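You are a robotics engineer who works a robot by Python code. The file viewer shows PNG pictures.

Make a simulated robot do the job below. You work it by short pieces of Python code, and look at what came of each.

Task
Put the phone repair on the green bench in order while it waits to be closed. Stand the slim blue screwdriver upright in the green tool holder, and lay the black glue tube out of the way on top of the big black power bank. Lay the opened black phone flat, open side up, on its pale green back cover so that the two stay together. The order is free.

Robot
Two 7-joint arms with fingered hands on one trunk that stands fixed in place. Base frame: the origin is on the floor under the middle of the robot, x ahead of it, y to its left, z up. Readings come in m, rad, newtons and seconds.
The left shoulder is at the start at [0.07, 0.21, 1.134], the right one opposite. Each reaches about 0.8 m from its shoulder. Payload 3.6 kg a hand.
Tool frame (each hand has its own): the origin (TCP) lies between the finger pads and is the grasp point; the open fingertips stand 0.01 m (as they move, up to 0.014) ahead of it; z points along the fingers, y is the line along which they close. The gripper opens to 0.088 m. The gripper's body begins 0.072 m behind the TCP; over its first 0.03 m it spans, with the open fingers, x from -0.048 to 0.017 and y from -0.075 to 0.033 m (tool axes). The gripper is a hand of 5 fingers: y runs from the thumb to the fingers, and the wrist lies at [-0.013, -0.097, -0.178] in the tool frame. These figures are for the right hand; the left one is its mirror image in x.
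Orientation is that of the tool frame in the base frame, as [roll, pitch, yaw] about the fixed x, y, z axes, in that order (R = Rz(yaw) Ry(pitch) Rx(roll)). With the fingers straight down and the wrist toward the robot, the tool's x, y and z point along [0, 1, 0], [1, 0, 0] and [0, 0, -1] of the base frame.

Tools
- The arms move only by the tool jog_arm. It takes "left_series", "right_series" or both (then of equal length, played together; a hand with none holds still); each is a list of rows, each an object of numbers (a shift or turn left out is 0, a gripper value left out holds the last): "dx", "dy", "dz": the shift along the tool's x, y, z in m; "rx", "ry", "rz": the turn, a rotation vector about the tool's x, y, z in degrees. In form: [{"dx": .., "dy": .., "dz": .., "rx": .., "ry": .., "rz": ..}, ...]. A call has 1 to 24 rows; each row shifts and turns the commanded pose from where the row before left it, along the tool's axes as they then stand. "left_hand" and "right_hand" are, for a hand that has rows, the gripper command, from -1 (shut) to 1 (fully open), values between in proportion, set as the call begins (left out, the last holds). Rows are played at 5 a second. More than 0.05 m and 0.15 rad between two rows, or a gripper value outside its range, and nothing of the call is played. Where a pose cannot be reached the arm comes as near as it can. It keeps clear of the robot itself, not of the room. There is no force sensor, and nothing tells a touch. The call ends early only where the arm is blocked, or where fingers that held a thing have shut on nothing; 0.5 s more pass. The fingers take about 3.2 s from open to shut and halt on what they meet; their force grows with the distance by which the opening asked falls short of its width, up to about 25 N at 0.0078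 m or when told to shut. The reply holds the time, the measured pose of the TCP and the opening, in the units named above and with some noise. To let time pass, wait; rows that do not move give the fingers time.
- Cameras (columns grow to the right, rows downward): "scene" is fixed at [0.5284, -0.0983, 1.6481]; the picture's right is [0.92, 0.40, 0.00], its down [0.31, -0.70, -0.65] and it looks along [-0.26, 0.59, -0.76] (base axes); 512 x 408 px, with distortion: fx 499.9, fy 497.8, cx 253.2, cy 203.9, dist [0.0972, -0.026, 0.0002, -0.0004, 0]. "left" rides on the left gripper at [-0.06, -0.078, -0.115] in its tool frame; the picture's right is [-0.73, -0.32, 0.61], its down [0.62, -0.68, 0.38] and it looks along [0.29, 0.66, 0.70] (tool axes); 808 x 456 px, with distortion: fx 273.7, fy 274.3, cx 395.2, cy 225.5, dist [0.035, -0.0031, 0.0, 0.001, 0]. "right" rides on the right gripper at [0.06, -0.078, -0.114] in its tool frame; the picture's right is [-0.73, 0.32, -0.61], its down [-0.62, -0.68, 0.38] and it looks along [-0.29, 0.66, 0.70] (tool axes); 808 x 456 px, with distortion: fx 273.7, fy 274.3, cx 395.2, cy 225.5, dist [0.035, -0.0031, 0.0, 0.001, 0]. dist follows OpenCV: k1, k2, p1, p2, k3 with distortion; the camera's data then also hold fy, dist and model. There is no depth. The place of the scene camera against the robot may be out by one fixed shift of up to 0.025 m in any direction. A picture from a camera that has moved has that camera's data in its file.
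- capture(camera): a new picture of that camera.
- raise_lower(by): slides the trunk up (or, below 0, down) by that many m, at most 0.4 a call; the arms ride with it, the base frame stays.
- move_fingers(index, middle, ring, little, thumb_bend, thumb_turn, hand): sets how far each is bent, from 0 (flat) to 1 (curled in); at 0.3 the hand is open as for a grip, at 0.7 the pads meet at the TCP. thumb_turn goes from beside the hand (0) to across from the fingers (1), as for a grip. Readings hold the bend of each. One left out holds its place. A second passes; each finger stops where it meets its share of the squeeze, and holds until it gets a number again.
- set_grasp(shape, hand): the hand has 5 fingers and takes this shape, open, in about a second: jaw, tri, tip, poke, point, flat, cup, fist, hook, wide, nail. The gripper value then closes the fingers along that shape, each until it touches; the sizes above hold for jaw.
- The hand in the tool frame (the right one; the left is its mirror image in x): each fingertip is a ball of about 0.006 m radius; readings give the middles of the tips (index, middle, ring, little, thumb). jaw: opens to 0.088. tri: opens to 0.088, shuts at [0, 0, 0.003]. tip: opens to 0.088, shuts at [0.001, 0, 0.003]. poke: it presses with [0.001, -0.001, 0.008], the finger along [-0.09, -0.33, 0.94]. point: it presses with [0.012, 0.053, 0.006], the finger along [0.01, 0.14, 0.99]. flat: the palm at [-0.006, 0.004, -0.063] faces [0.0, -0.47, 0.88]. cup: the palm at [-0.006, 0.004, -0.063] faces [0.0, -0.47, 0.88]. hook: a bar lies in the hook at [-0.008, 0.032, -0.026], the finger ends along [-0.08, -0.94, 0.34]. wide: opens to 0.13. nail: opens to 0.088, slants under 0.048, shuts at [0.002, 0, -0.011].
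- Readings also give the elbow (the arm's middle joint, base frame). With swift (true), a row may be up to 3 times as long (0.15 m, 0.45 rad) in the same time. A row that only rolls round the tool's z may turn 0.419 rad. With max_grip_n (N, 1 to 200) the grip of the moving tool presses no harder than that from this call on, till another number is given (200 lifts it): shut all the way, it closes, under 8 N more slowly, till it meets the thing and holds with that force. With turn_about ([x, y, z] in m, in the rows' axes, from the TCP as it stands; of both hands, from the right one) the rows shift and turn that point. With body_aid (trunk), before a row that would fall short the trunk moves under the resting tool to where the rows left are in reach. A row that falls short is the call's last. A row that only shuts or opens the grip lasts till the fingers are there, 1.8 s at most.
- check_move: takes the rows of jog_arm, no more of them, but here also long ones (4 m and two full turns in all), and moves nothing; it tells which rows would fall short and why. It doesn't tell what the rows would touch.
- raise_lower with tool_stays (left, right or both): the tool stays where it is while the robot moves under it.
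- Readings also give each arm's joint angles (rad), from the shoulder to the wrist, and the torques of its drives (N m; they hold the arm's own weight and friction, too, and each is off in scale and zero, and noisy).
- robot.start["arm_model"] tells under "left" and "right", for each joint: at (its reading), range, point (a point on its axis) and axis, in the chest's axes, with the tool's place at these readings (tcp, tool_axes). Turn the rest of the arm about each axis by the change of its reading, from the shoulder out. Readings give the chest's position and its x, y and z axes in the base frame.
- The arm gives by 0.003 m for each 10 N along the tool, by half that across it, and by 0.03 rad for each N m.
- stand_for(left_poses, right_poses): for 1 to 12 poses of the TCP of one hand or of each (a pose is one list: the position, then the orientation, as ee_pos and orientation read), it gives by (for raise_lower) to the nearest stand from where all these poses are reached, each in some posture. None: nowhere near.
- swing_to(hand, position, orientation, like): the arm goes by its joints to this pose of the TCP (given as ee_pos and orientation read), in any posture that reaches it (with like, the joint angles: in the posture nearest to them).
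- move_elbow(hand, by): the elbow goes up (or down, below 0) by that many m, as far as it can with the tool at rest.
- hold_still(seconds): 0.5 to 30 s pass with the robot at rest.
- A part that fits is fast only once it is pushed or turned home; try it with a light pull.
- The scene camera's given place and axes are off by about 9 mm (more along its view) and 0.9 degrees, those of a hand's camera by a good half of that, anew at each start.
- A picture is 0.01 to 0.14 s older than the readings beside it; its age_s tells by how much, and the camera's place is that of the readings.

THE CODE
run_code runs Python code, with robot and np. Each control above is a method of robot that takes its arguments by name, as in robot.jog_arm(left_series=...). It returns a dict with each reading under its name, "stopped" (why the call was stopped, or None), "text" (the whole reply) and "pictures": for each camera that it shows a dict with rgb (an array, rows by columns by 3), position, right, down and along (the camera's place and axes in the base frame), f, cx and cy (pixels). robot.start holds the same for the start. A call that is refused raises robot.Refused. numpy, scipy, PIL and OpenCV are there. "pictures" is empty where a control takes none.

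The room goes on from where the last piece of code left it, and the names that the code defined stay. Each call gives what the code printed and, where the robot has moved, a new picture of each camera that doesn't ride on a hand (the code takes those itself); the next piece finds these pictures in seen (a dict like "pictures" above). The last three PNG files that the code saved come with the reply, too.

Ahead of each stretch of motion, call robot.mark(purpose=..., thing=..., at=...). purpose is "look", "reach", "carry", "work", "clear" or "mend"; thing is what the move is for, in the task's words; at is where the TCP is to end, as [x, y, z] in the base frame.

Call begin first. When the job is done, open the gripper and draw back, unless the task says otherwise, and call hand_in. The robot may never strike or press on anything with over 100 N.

Request:
begin()

```text
The code runs in /workdir/runs/start0.
time_s: 0.0
left_ee_pos: [0.3723, 0.3953, 1.1917]
left_orientation: [-3.14, 0.0, 1.572]
left_finger_gap: 0.0878
left_shape: jaw
left_bend: [0.3, 0.3, 0.3, 0.3, 0.3, 0.97]
left_fingertips: [[-0.0051, 0.0493, 0.0017], [0.0088, 0.0496, 0.0032], [0.0228, 0.0501, -0.0004], [0.0355, 0.0476, -0.0161], [0.0, -0.0505, 0.0013]]
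left_joint angles: [0.641, 1.922, -0.007, 2.016, 1.883, -1.412, 0.419]
left_joint torques: [3.56, 10.63, 6.54, -2.7, -0.21, 0.6, -0.02]
left_elbow: [0.0326, 0.4982, 1.2347]
right_ee_pos: [0.4437, 0.0163, 1.1813]
right_orientation: [-3.139, 0.003, 1.571]
right_finger_gap: 0.0877
right_shape: jaw
right_bend: [0.3, 0.3, 0.3, 0.3, 0.3, 0.97]
right_fingertips: [[0.0049, 0.0491, 0.0023], [-0.0093, 0.05, 0.0036], [-0.0226, 0.0492, 0.0002], [-0.0352, 0.0477, -0.0157], [-0.0002, -0.0506, 0.0011]]
right_joint angles: [2.428, 0.325, -1.758, 1.813, -1.403, 1.41, -1.684]
right_joint torques: [10.02, 1.79, 4.03, -3.71, -0.55, -0.09, 0.12]
right_elbow: [0.2691, -0.2808, 1.3574]
trunk travel left (down, up): [-0.669, 0.271]
chest position: [0.0025, 0.0015, 1.1329]
chest axes: [[1.0, -0.0002, -0.0017], [0.0002, 1.0, -0.0014], [0.0017, 0.0014, 1.0]]
at 0 s; pictures: scene
```

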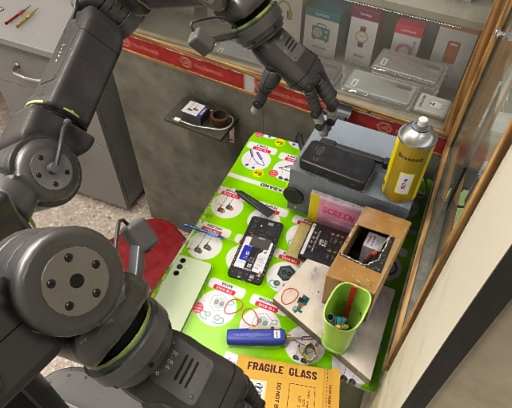

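```python
from PIL import Image
import cv2, json
print(robot.start.keys())
P={}
for c in ['scene','left','right']:
    r=robot.capture(camera=c)
    p=r['pictures'][c]; P[c]=p
    print(c,{k:v for k,v in p.items() if k!='rgb'})
    im=Image.fromarray(p['rgb']); s=3 if c=='scene' else 2
    im.resize((im.width*s,im.height*s),Image.LANCZOS).save(c+'0.png')
print(robot.start['arm_model'])
print(r['text'])
```

```text
dict_keys(['stopped', 'text', 'time_s', 'left_ee_pos', 'left_orientation', 'left_finger_gap', 'left_shape', 'left_bend', 'left_fingertips', 'left_joint angles', 'left_joint torques', 'left_elbow', 'right_ee_pos', 'right_orientation', 'right_finger_gap', 'right_shape', 'right_bend', 'right_fingertips', 'right_joint angles', 'right_joint torques', 'right_elbow', 'trunk travel left (down, up)', 'chest position', 'chest axes', 'pictures', 'arm_model'])
scene {'position': array([ 0.5284, -0.0983,  1.6481]), 'right': array([0.9157, 0.4019, 0.    ]), 'down': array([ 0.3063, -0.6978, -0.6475]), 'along': array([-0.2603,  0.5929, -0.7621]), 'f': 499.9, 'cx': 253.2, 'cy': 203.9, 'fy': 497.8, 'dist': array([ 0.0972, -0.026 ,  0.0002, -0.0004,  0.    ]), 'model': 'radial', 'age_s': 0.037}
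left {'position': array([0.2929, 0.3372, 1.3064]), 'right': array([-0.324 , -0.7274, -0.6048]), 'down': array([-0.6817,  0.6228, -0.3838]), 'along': array([ 0.6559,  0.288 , -0.6978]), 'f': 273.7, 'cx': 395.2, 'cy': 225.5, 'fy': 274.3, 'dist': array([ 0.035 , -0.0031,  0.    ,  0.001 ,  0.    ]), 'model': 'radial', 'age_s': 0.05}
right {'position': array([0.3654, 0.0757, 1.2972]), 'right': array([ 0.324 , -0.7253,  0.6074]), 'down': array([-0.6816, -0.6242, -0.3818]), 'along': array([ 0.6561, -0.2903, -0.6966]), 'f': 273.7, 'cx': 395.2, 'cy': 225.5, 'fy': 274.3, 'dist': array([ 0.035 , -0.0031,  0.    ,  0.001 ,  0.    ]), 'model': 'radial', 'age_s': 0.032}
{'left': {'at': [0.64019, 1.92091, -0.00716, 2.01498, 1.88373, -1.41127, 0.41801], 'range': [[-1.15192, 2.96706], [-0.40143, 2.56563], [-2.56563, 2.56563], [0.03491, 2.51327], [-2.86234, 2.86234], [-1.41372, 1.41372], [-3.00197, 3.00197]], 'point': [[0.0681, 0.1407, 0.0005], [0.0681, 0.2087, 0.0006], [0.0492, 0.2951, 0.026], [0.0285, 0.4968, 0.1025], [0.1091, 0.484, 0.1561], [0.2705, 0.4044, 0.2387], [0.3037, 0.4044, 0.1948]], 'axis': [[0.0, -1.0, -0.0014], [0.8009, -0.0009, 0.5988], [0.2053, -0.939, -0.276], [0.5568, 0.344, -0.7561], [-0.815, 0.4021, -0.4172], [-0.3241, -0.9132, -0.2471], [-0.6037, -0.0014, 0.7972]], 'slides': [False, False, False, False, False, False, False], 'tcp': [0.3678, 0.3921, 0.0611], 'tool_axes': [[0.0004, 1.0, 0.0021], [1.0, -0.0005, 0.0024], [0.0024, 0.0021, -1.0]]}, 'right': {'at': [2.42863, 0.32463, -1.75667, 1.81392, -1.40255, 1.4104, -1.68407], 'range': [[-1.15192, 2.96706], [-0.40143, 2.56563], [-2.56563, 2.56563], [0.03491, 2.51327], [-2.86234, 2.86234], [-1.41372, 1.41372], [-3.00197, 3.00197]], 'point': [[0.0681, -0.144, 0.0001], [0.0681, -0.2119, 0.0], [0.125, -0.2414, 0.066], [0.2679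, -0.283, 0.2235], [0.3051, -0.1941, 0.2392], [0.3419, 0.0002, 0.2277], [0.3751, 0.0003, 0.1838]], 'axis': [[0.0, -1.0, -0.0014], [0.7575, 0.0009, -0.6528], [0.6187, -0.32, 0.7175], [-0.706, 0.1742, 0.6865], [0.1856, 0.9809, -0.0581], [-0.7921, 0.1144, -0.5996], [0.6037, 0.0014, -0.7972]], 'slides': [False, False, False, False, False, False, False], 'tcp': [0.4392, 0.0131, 0.0501], 'tool_axes': [[0.0002, 1.0, 0.0019], [1.0, -0.0002, 0.0024], [0.0024, 0.0019, -1.0]]}}
taken
at 0 s; pictures: scene0.png, left0.png, right0.png
```

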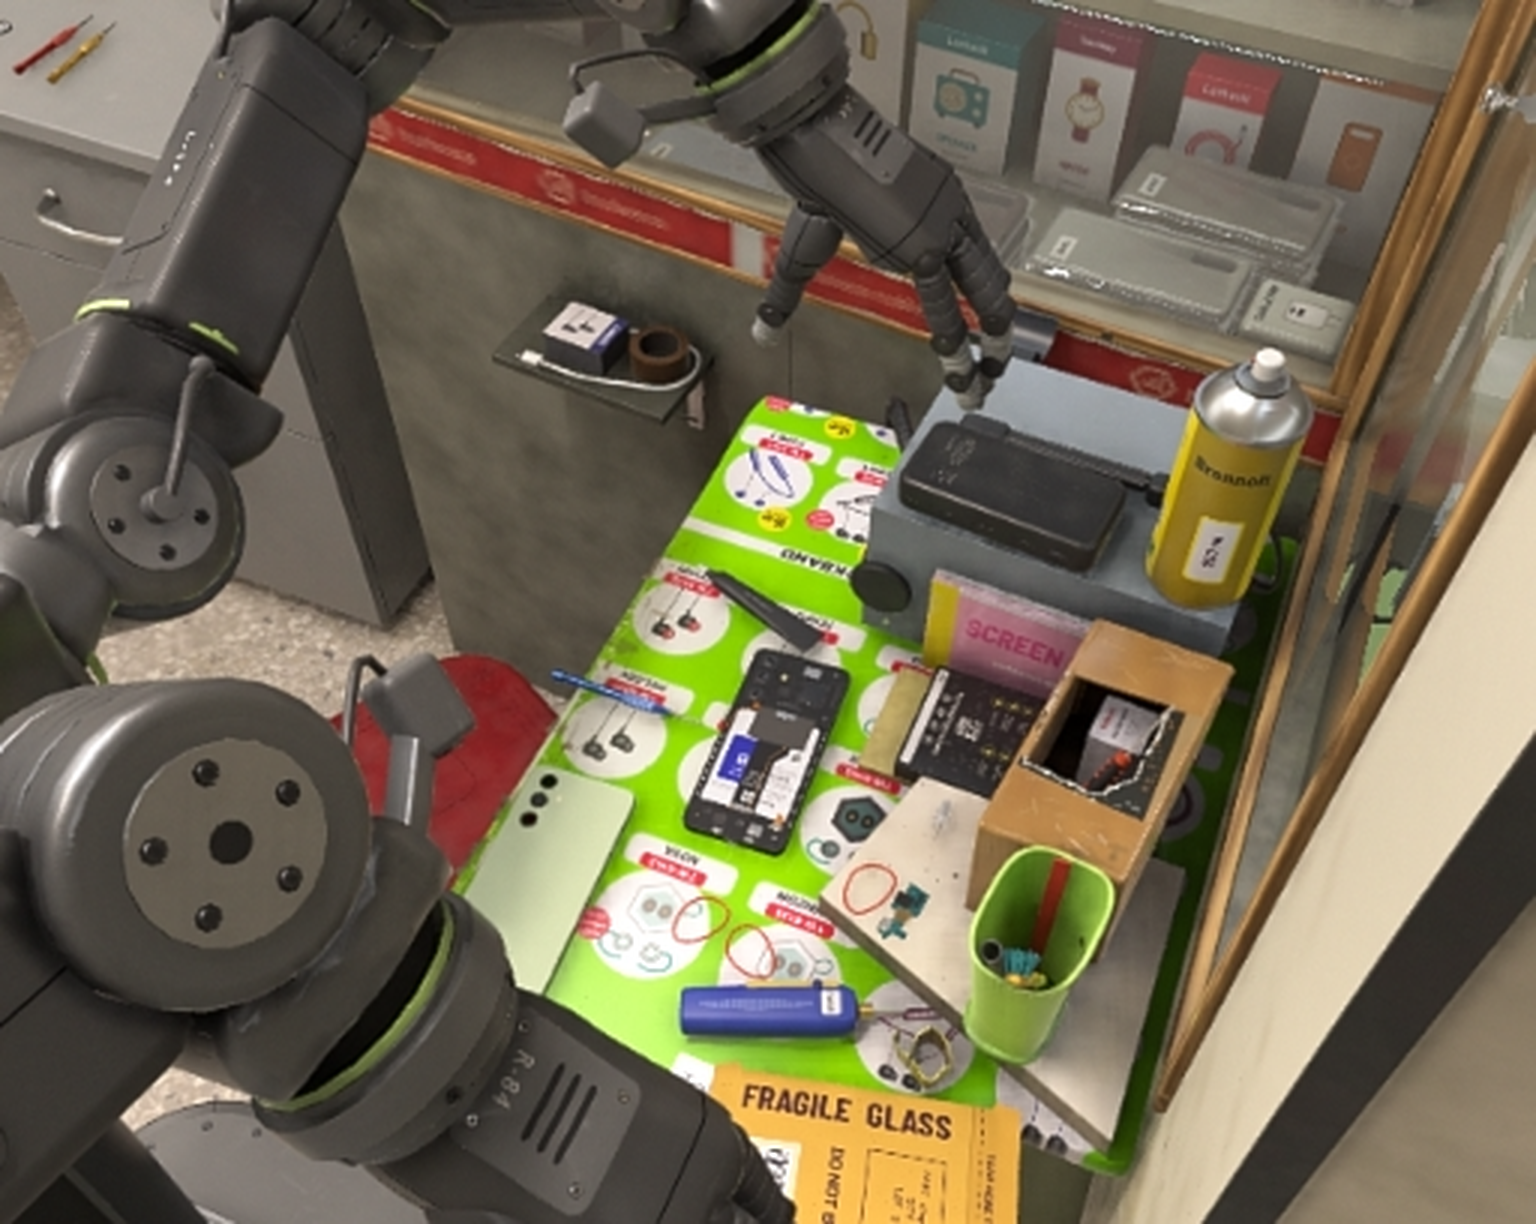

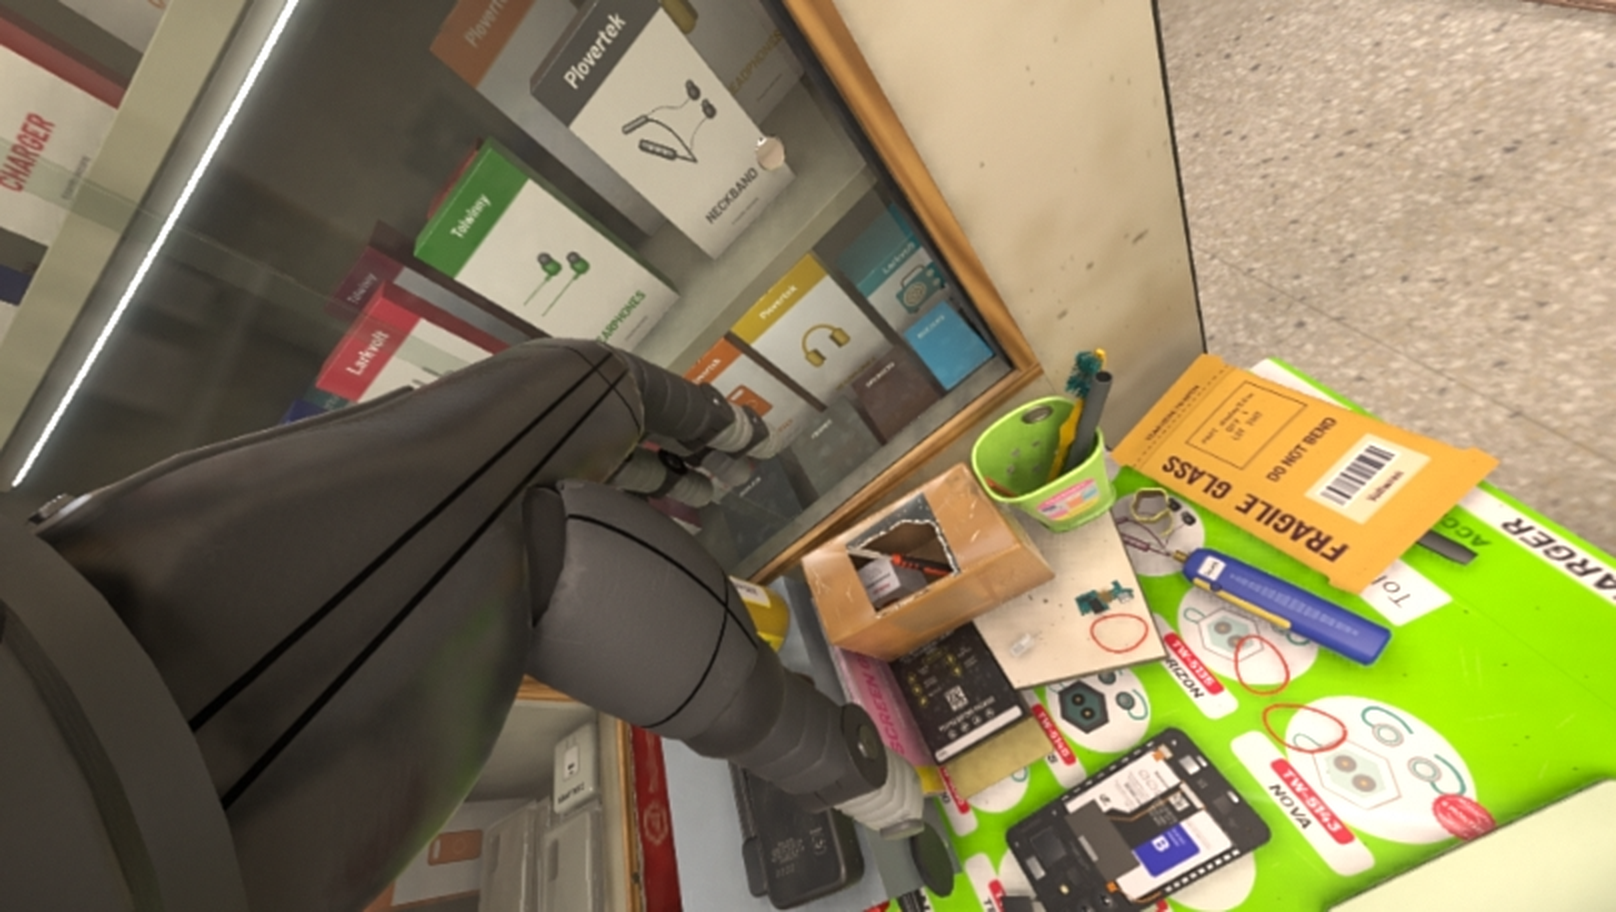

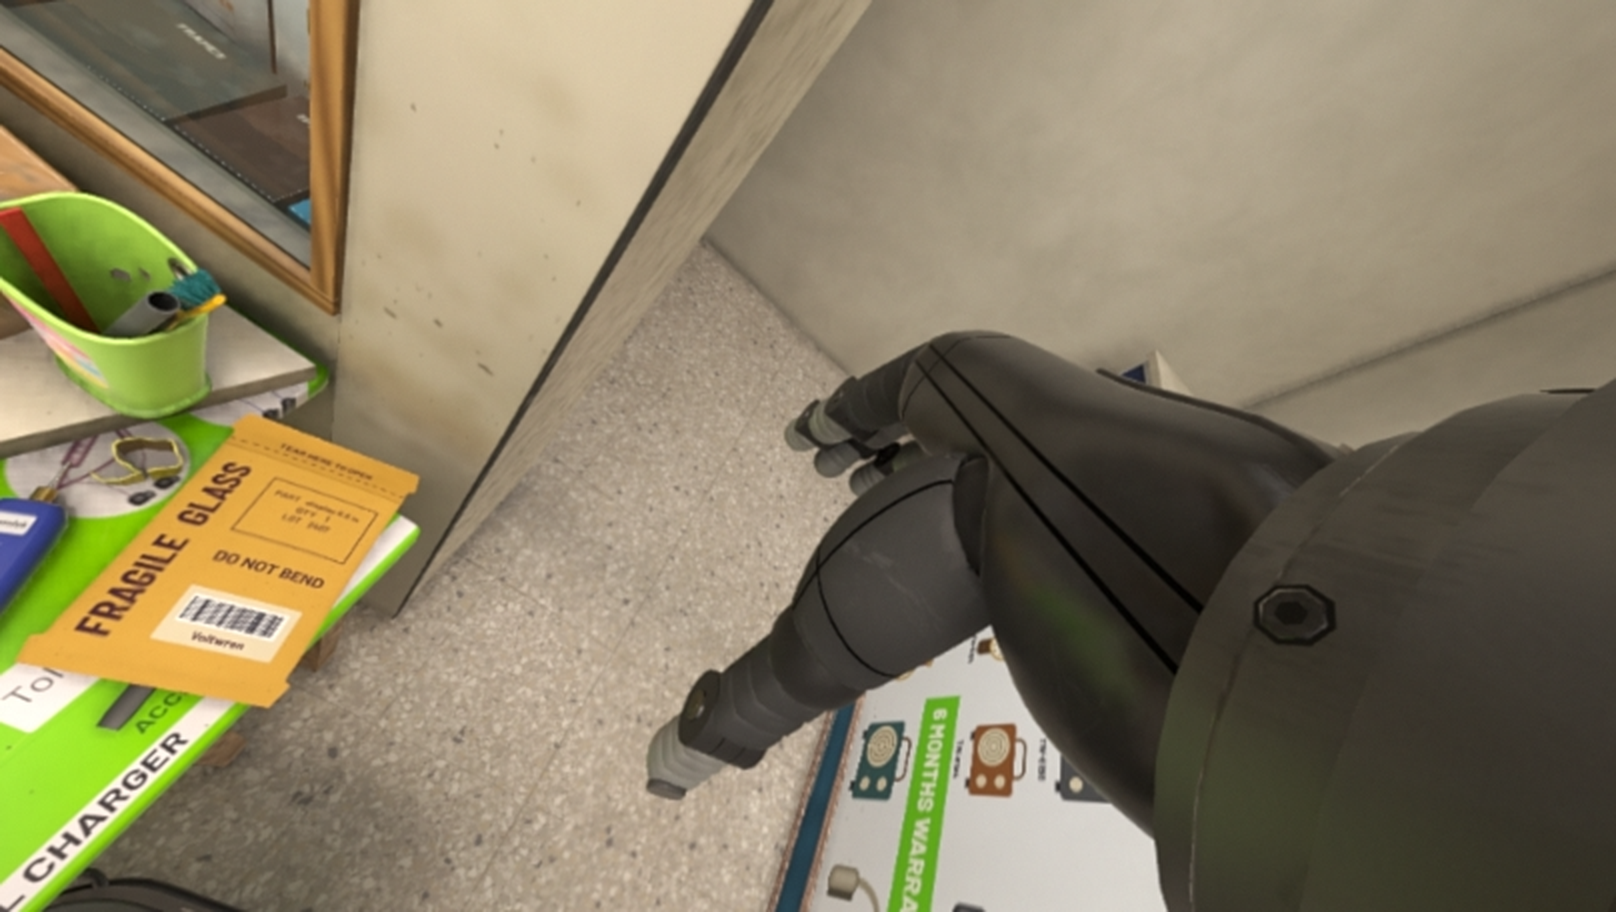

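```python
from scipy.spatial.transform import Rotation as Rot
from PIL import ImageDraw
def cap(c,n=6):
    ims=[]
    for i in range(n):
        r=robot.capture(camera=c); p=r['pictures'][c]; ims.append(p['rgb'].astype(np.float32))
    p=dict(p); p['rgb']=np.mean(ims,0).round().astype(np.uint8); return p
def K(p): return np.array([[p['f'],0,p['cx']],[0,p['fy'],p['cy']],[0,0,1]])
def RC(p): return np.array([p['right'],p['down'],p['along']]).T
def ray(p,u,v):
    x=cv2.undistortPoints(np.array([[[u,v]]],float),K(p),np.array(p['dist']))[0,0]
    d=RC(p)@np.array([x[0],x[1],1]); return np.array(p['position']),d/np.linalg.norm(d)
def onz(p,u,v,z):
    o,d=ray(p,u,v); return o+d*(z-o[2])/d[2]
def proj(p,X):
    X=np.atleast_2d(np.array(X,float)); c=(X-np.array(p['position']))@RC(p)
    return cv2.projectPoints(c,np.zeros(3),np.zeros(3),K(p),np.array(p['dist']))[0][:,0]
def tri(*obs):
    A=np.zeros((3,3));b=np.zeros(3);rs=[]
    for p,u,v in obs:
        o,d=ray(p,u,v);M=np.eye(3)-np.outer(d,d);A+=M;b+=M@o;rs.append((o,M))
    X=np.linalg.solve(A,b); return X,[np.linalg.norm(M@(X-o)) for o,M in rs]
def crop(p,box,s,name,step=10,pts=None,gamma=1.0):
    x0,y0,x1,y1=box
    a=p['rgb']
    if gamma!=1: a=(255*(a/255.)**gamma).astype(np.uint8)
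    im=Image.fromarray(a).crop(box).resize(((x1-x0)*s,(y1-y0)*s),Image.BICUBIC)
    d=ImageDraw.Draw(im)
    for x in range((x0//step+1)*step,x1,step):
        X=(x-x0+.5)*s; d.line([X,0,X,8],fill='red'); d.text((X+2,8),str(x),fill='red')
        for y in range((y0//step+1)*step,y1,step):
            Y=(y-y0+.5)*s; d.ellipse([X-1,Y-1,X+1,Y+1],fill='cyan')
    for y in range((y0//step+1)*step,y1,step):
        Y=(y-y0+.5)*s; d.line([0,Y,8,Y],fill='red'); d.text((10,Y-4),str(y),fill='red')
    if pts is not None:
        for u,v in pts:
            X=(u-x0+.5)*s;Y=(v-y0+.5)*s; d.ellipse([X-3,Y-3,X+3,Y+3],outline='magenta')
    im.save(name)
np.set_printoptions(precision=4,suppress=True,linewidth=150)
S0=cap('scene',10);L0=cap('left');R0=cap('right')
crop(S0,(145,175,305,345),8,'a.png')
crop(S0,(275,105,450,245),8,'b.png')
crop(S0,(215,255,405,408),7,'c.png')
```

```text
at 0 s; pictures: a.png, b.png, c.png
```

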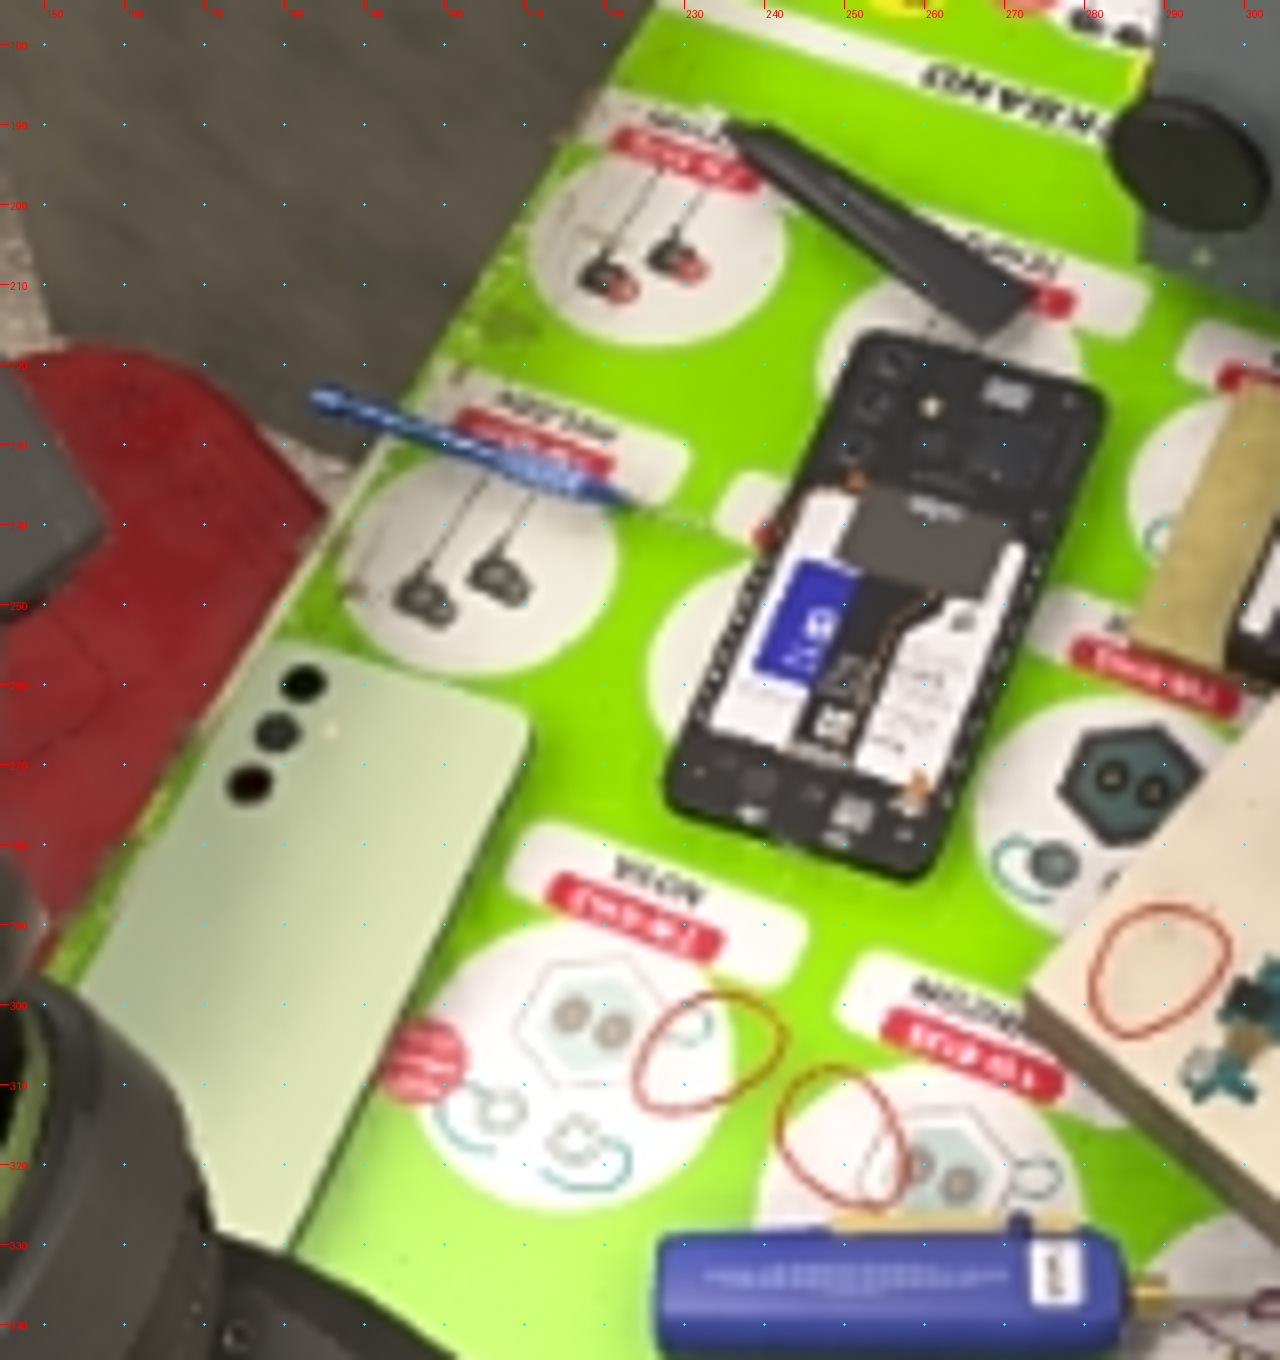

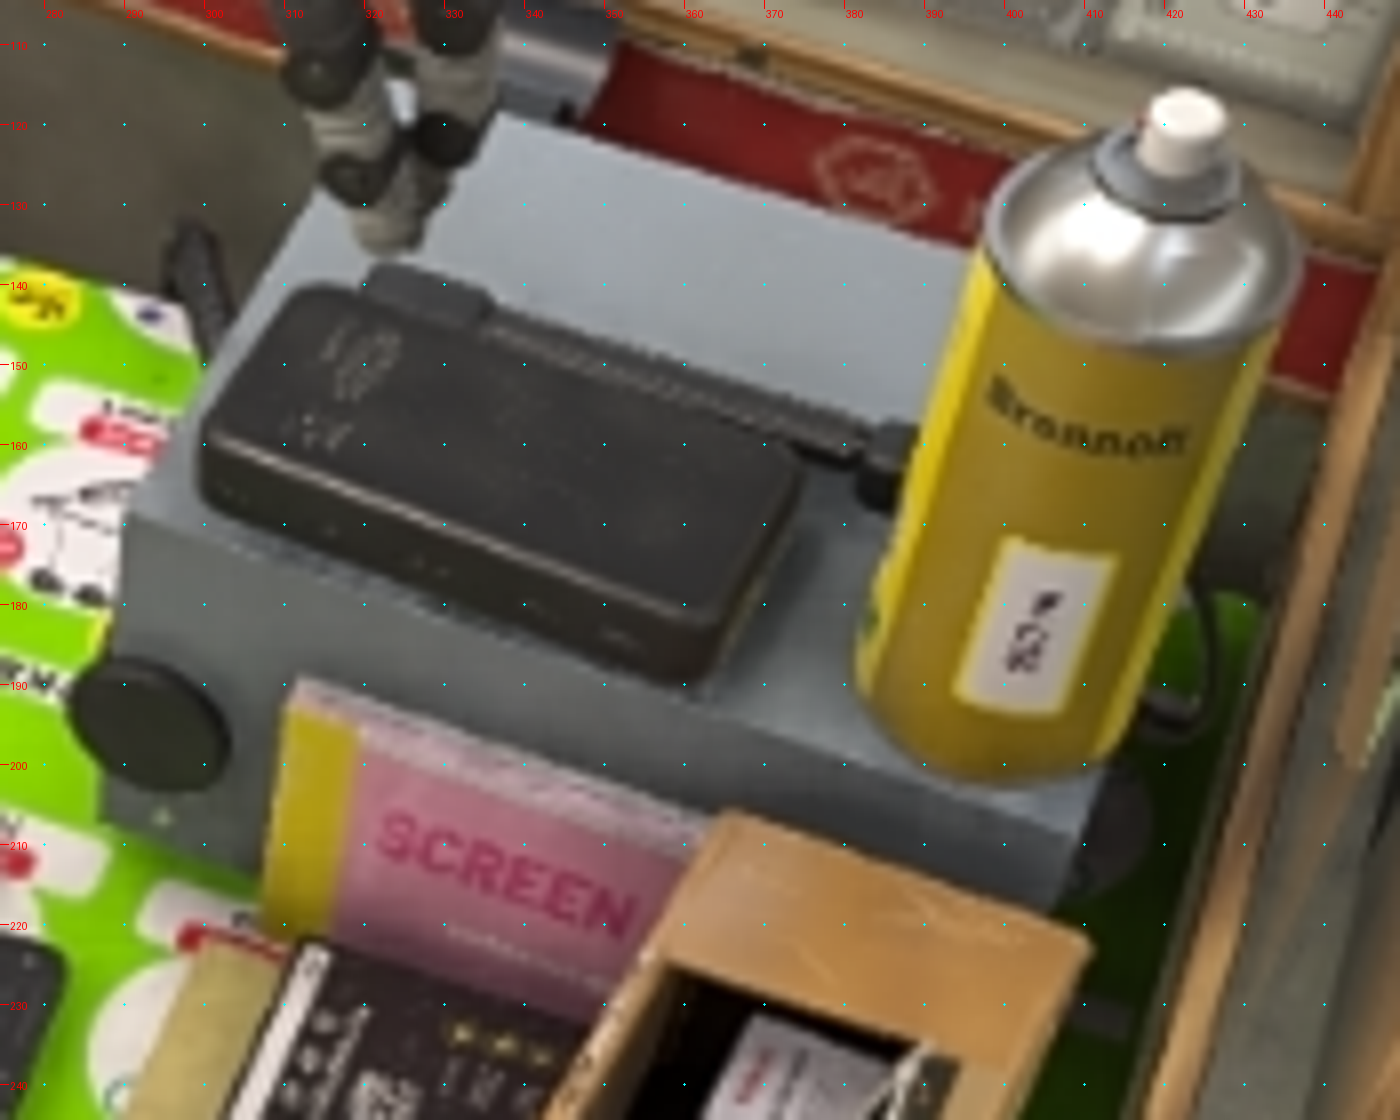

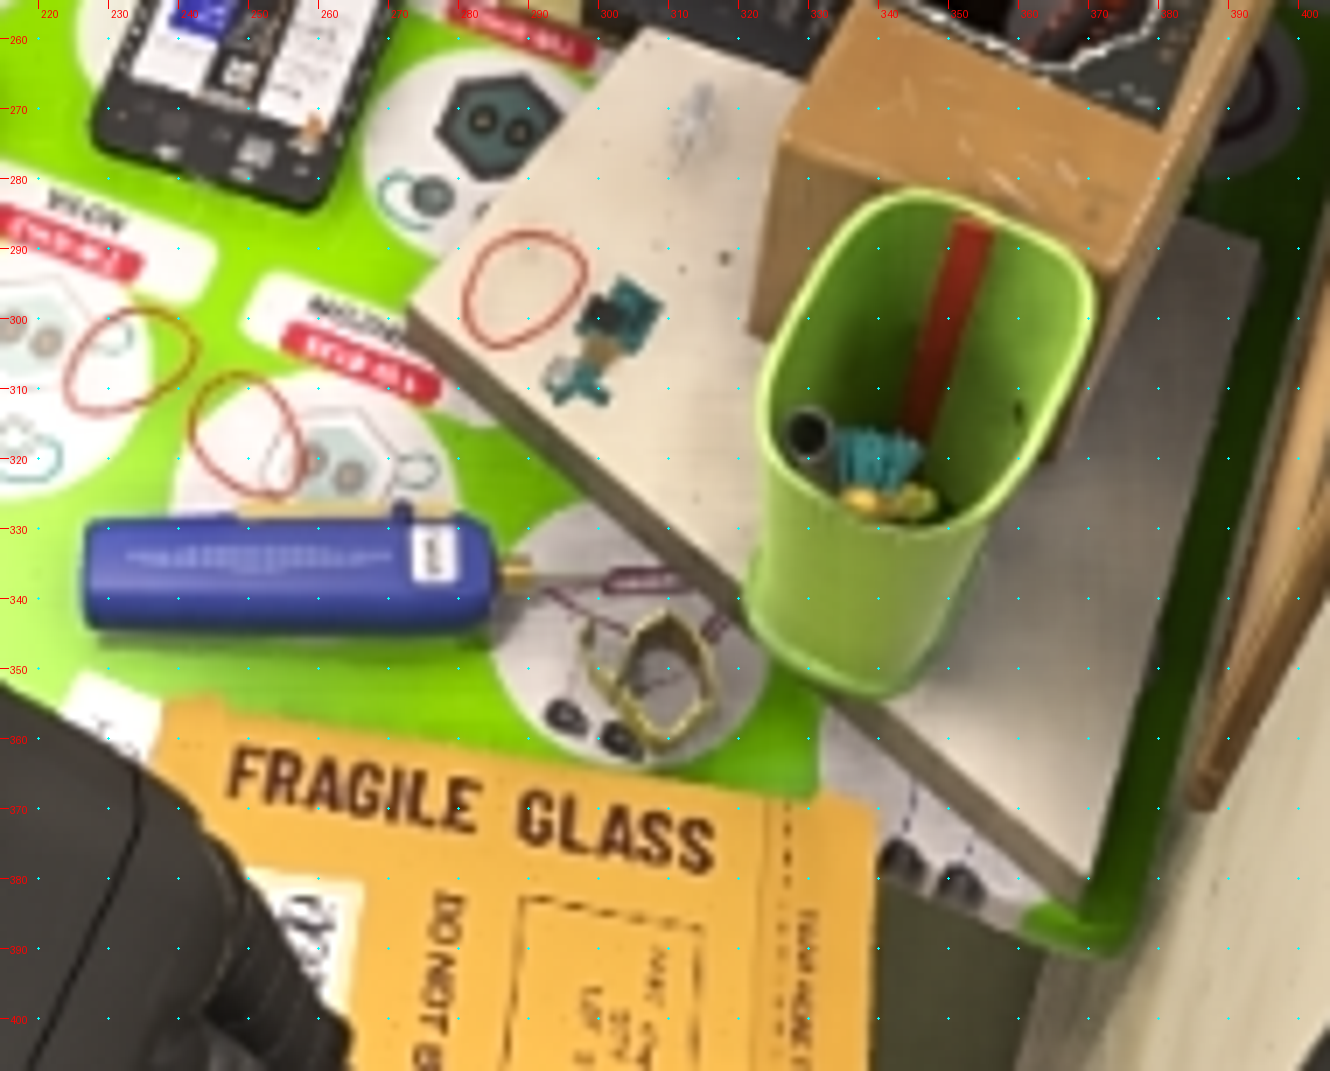

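```python
crop(L0,(480,280,808,456),5,'a.png',20)
crop(L0,(440,160,770,340),5,'b.png',20)
crop(R0,(0,80,240,400),4,'c.png',20)
```

```text
at 0 s; pictures: a.png, b.png, c.png
```

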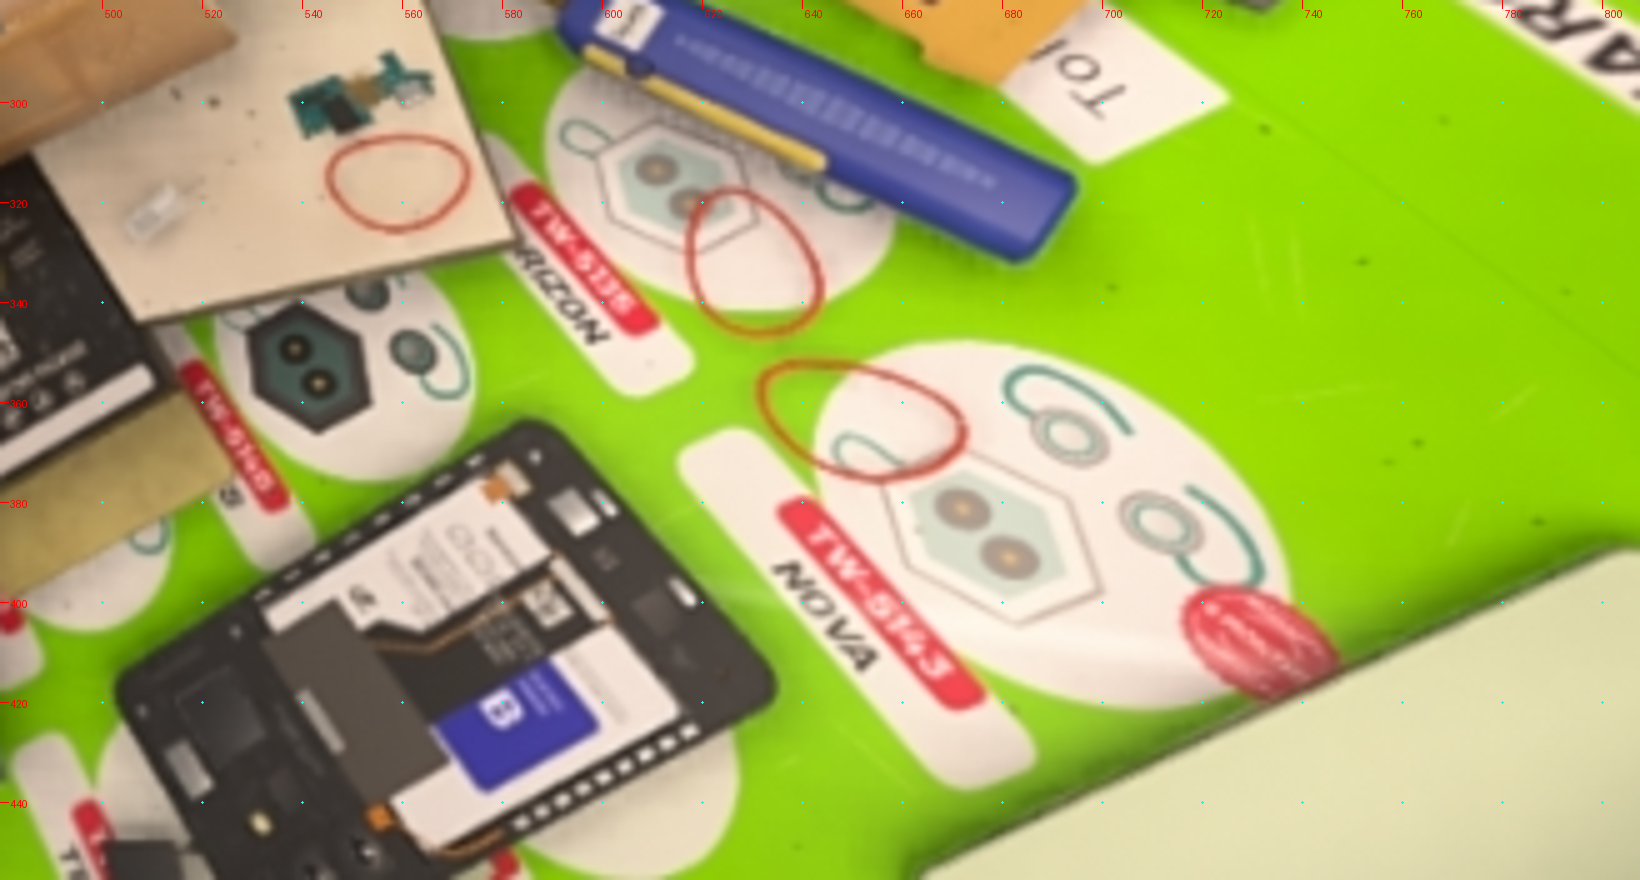

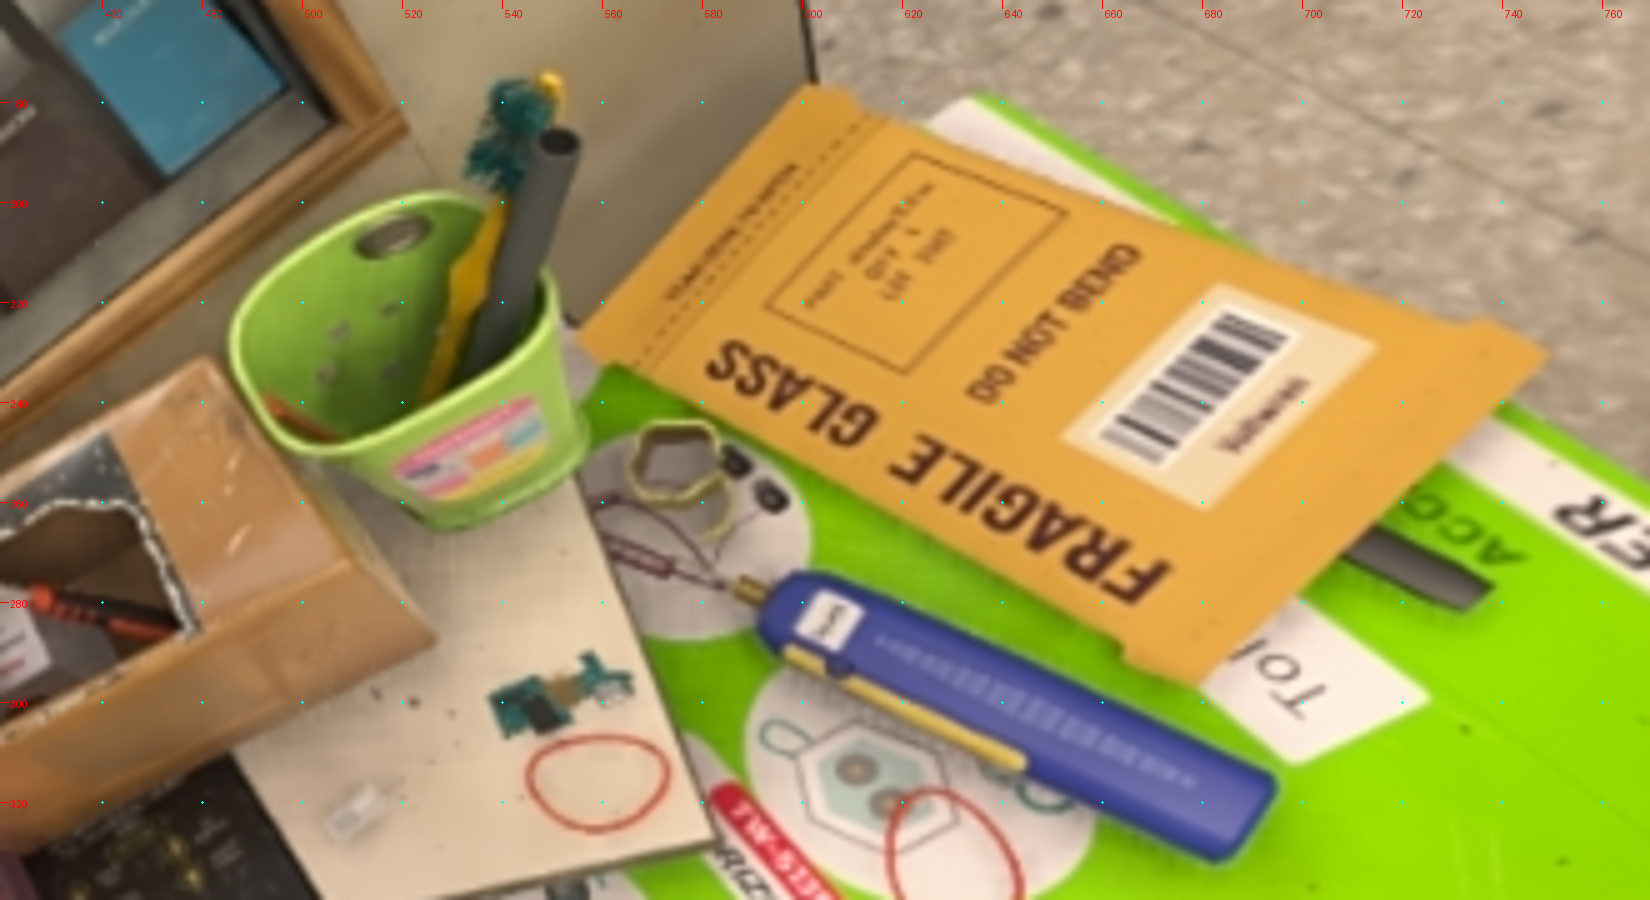

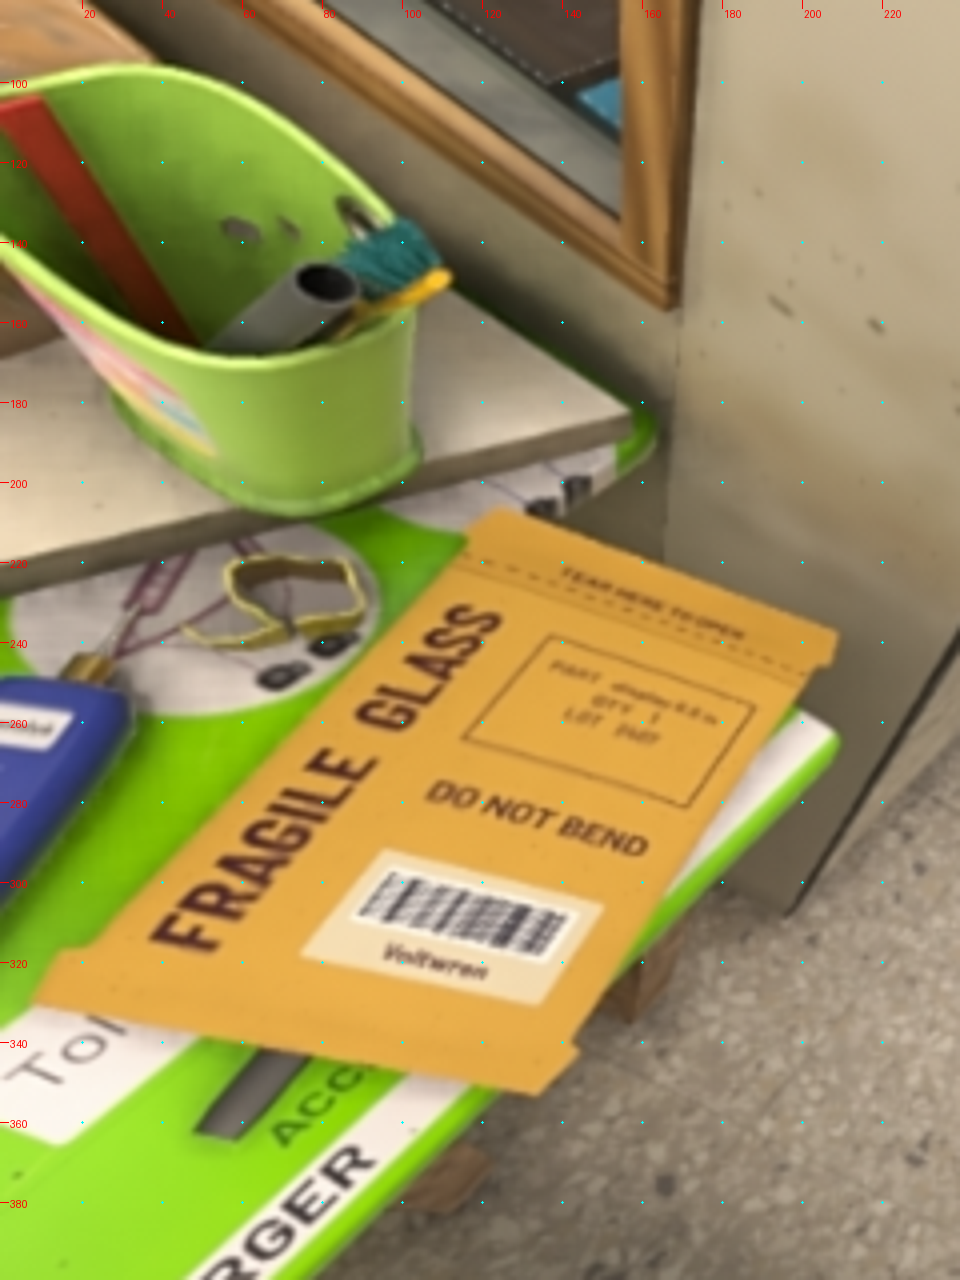

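```python
def cc(o,s): return lambda X,Y:(o[0]+X/s-.5,o[1]+Y/s-.5)
sa=cc((145,175),8);sb=cc((275,105),8);sc=cc((215,255),7);la=cc((480,280),5);lb=cc((440,160),5);rc=cc((0,80),4)
M={
'nova1':[(S0,*sa(571,1014)),(L0,*la(1010,557))],
'nova2':[(S0,*sa(613,1030)),(L0,*la(962,509))],
'hex1':[(S0,*sa(1111,778)),(L0,*la(318,383))],
'hex2':[(S0,*sa(1153,792)),(L0,*la(294,349))],
'hor1':[(S0,*sa(917,1165)),(L0,*la(688,204))],
'hor2':[(S0,*sa(959,1183)),(L0,*la(655,169))],
'ear1':[(S0,*sc(565,717)),(L0,*lb(770,497)),(R0,*rc(282,677))],
'ear2':[(S0,*sc(622,740)),(L0,*lb(735,463)),(R0,*rc(333,647))],
'tol':[(L0,*lb(1430,697)),(R0,*rc(62,1144))],
'led':[(S0,*sa(931,405)),(L0,*la(261,823))],
'or1':[(S0,*sa(856,482)),(L0,*la(379,818))],
'or2':[(S0,*sa(918,783)),(L0,*la(497,489))],
'board':[(S0,*sa(1027,988)),(L0,*la(514,240))],
'tube':[(S0,*sc(810,433)),(L0,*lb(560,142)),(R0,*rc(324,284))],
'e1':[(S0,*sc(524,897)),(L0,*lb(905,374)),(R0,*rc(463,739))],
'e2':[(S0,*sc(700,929)),(L0,*lb(765,306)),(R0,*rc(548,635))],
'e3':[(L0,*lb(915,154)),(R0,*rc(755,707))],
'e4':[(L0,*lb(1068,212)),(R0,*rc(688,807))],
}
for k,v in M.items():
    X,e=tri(*v);print(k,X,np.round(e,4))
def pose(r,h):
    return np.array(r[h+'_ee_pos']),Rot.from_euler('xyz',r[h+'_orientation']).as_matrix()
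p,R=pose(robot.start,'left')
tips=p+np.array(robot.start['left_fingertips'])@R.T
crop(S0,(230,60,370,160),10,'a.png',pts=proj(S0,tips),gamma=.7)
crop(L0,(280,160,520,456),4,'b.png',20,pts=proj(L0,tips),gamma=.7)
p,R=pose(robot.start,'right')
tips=p+np.array(robot.start['right_fingertips'])@R.T
crop(R0,(280,160,520,456),4,'c.png',20,pts=proj(R0,tips),gamma=.7)
```

```text
nova1 [0.2718 0.3103 0.7988] [0.0003 0.0003]
nova2 [0.2824 0.3107 0.7982] [0.0001 0.0001]
hex1 [0.3641 0.4199 0.802 ] [0.0021 0.0021]
hex2 [0.3748 0.4204 0.8015] [0.0024 0.0024]
hor1 [0.3607 0.3079 0.7957] [0.0013 0.0013]
hor2 [0.3714 0.3077 0.7955] [0.0013 0.0013]
ear1 [0.4478 0.2657 0.78  ] [0.0097 0.0022 0.0116]
ear2 [0.4624 0.2656 0.7795] [0.0103 0.002  0.0119]
tol [0.3327 0.1929 0.7558] [0.0001 0.0001]
led [0.2833 0.4954 0.8229] [0.0018 0.0018]
or1 [0.2748 0.4674 0.8193] [0.0013 0.0013]
or2 [0.3232 0.3947 0.8107] [0.0016 0.0016]
board [0.3699 0.3494 0.8163] [0.0021 0.0021]
tube [0.4904 0.2653 0.9641] [0.0103 0.0012 0.0103]
e1 [0.4547 0.2155 0.7916] [0.0087 0.0023 0.0106]
e2 [0.4956 0.2259 0.7905] [0.0089 0.0019 0.0105]
e3 [0.5187 0.1567 0.7652] [0.0014 0.0014]
e4 [0.4766 0.1464 0.7654] [0.0011 0.0011]
at 0 s; pictures: a.png, b.png, c.png
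```

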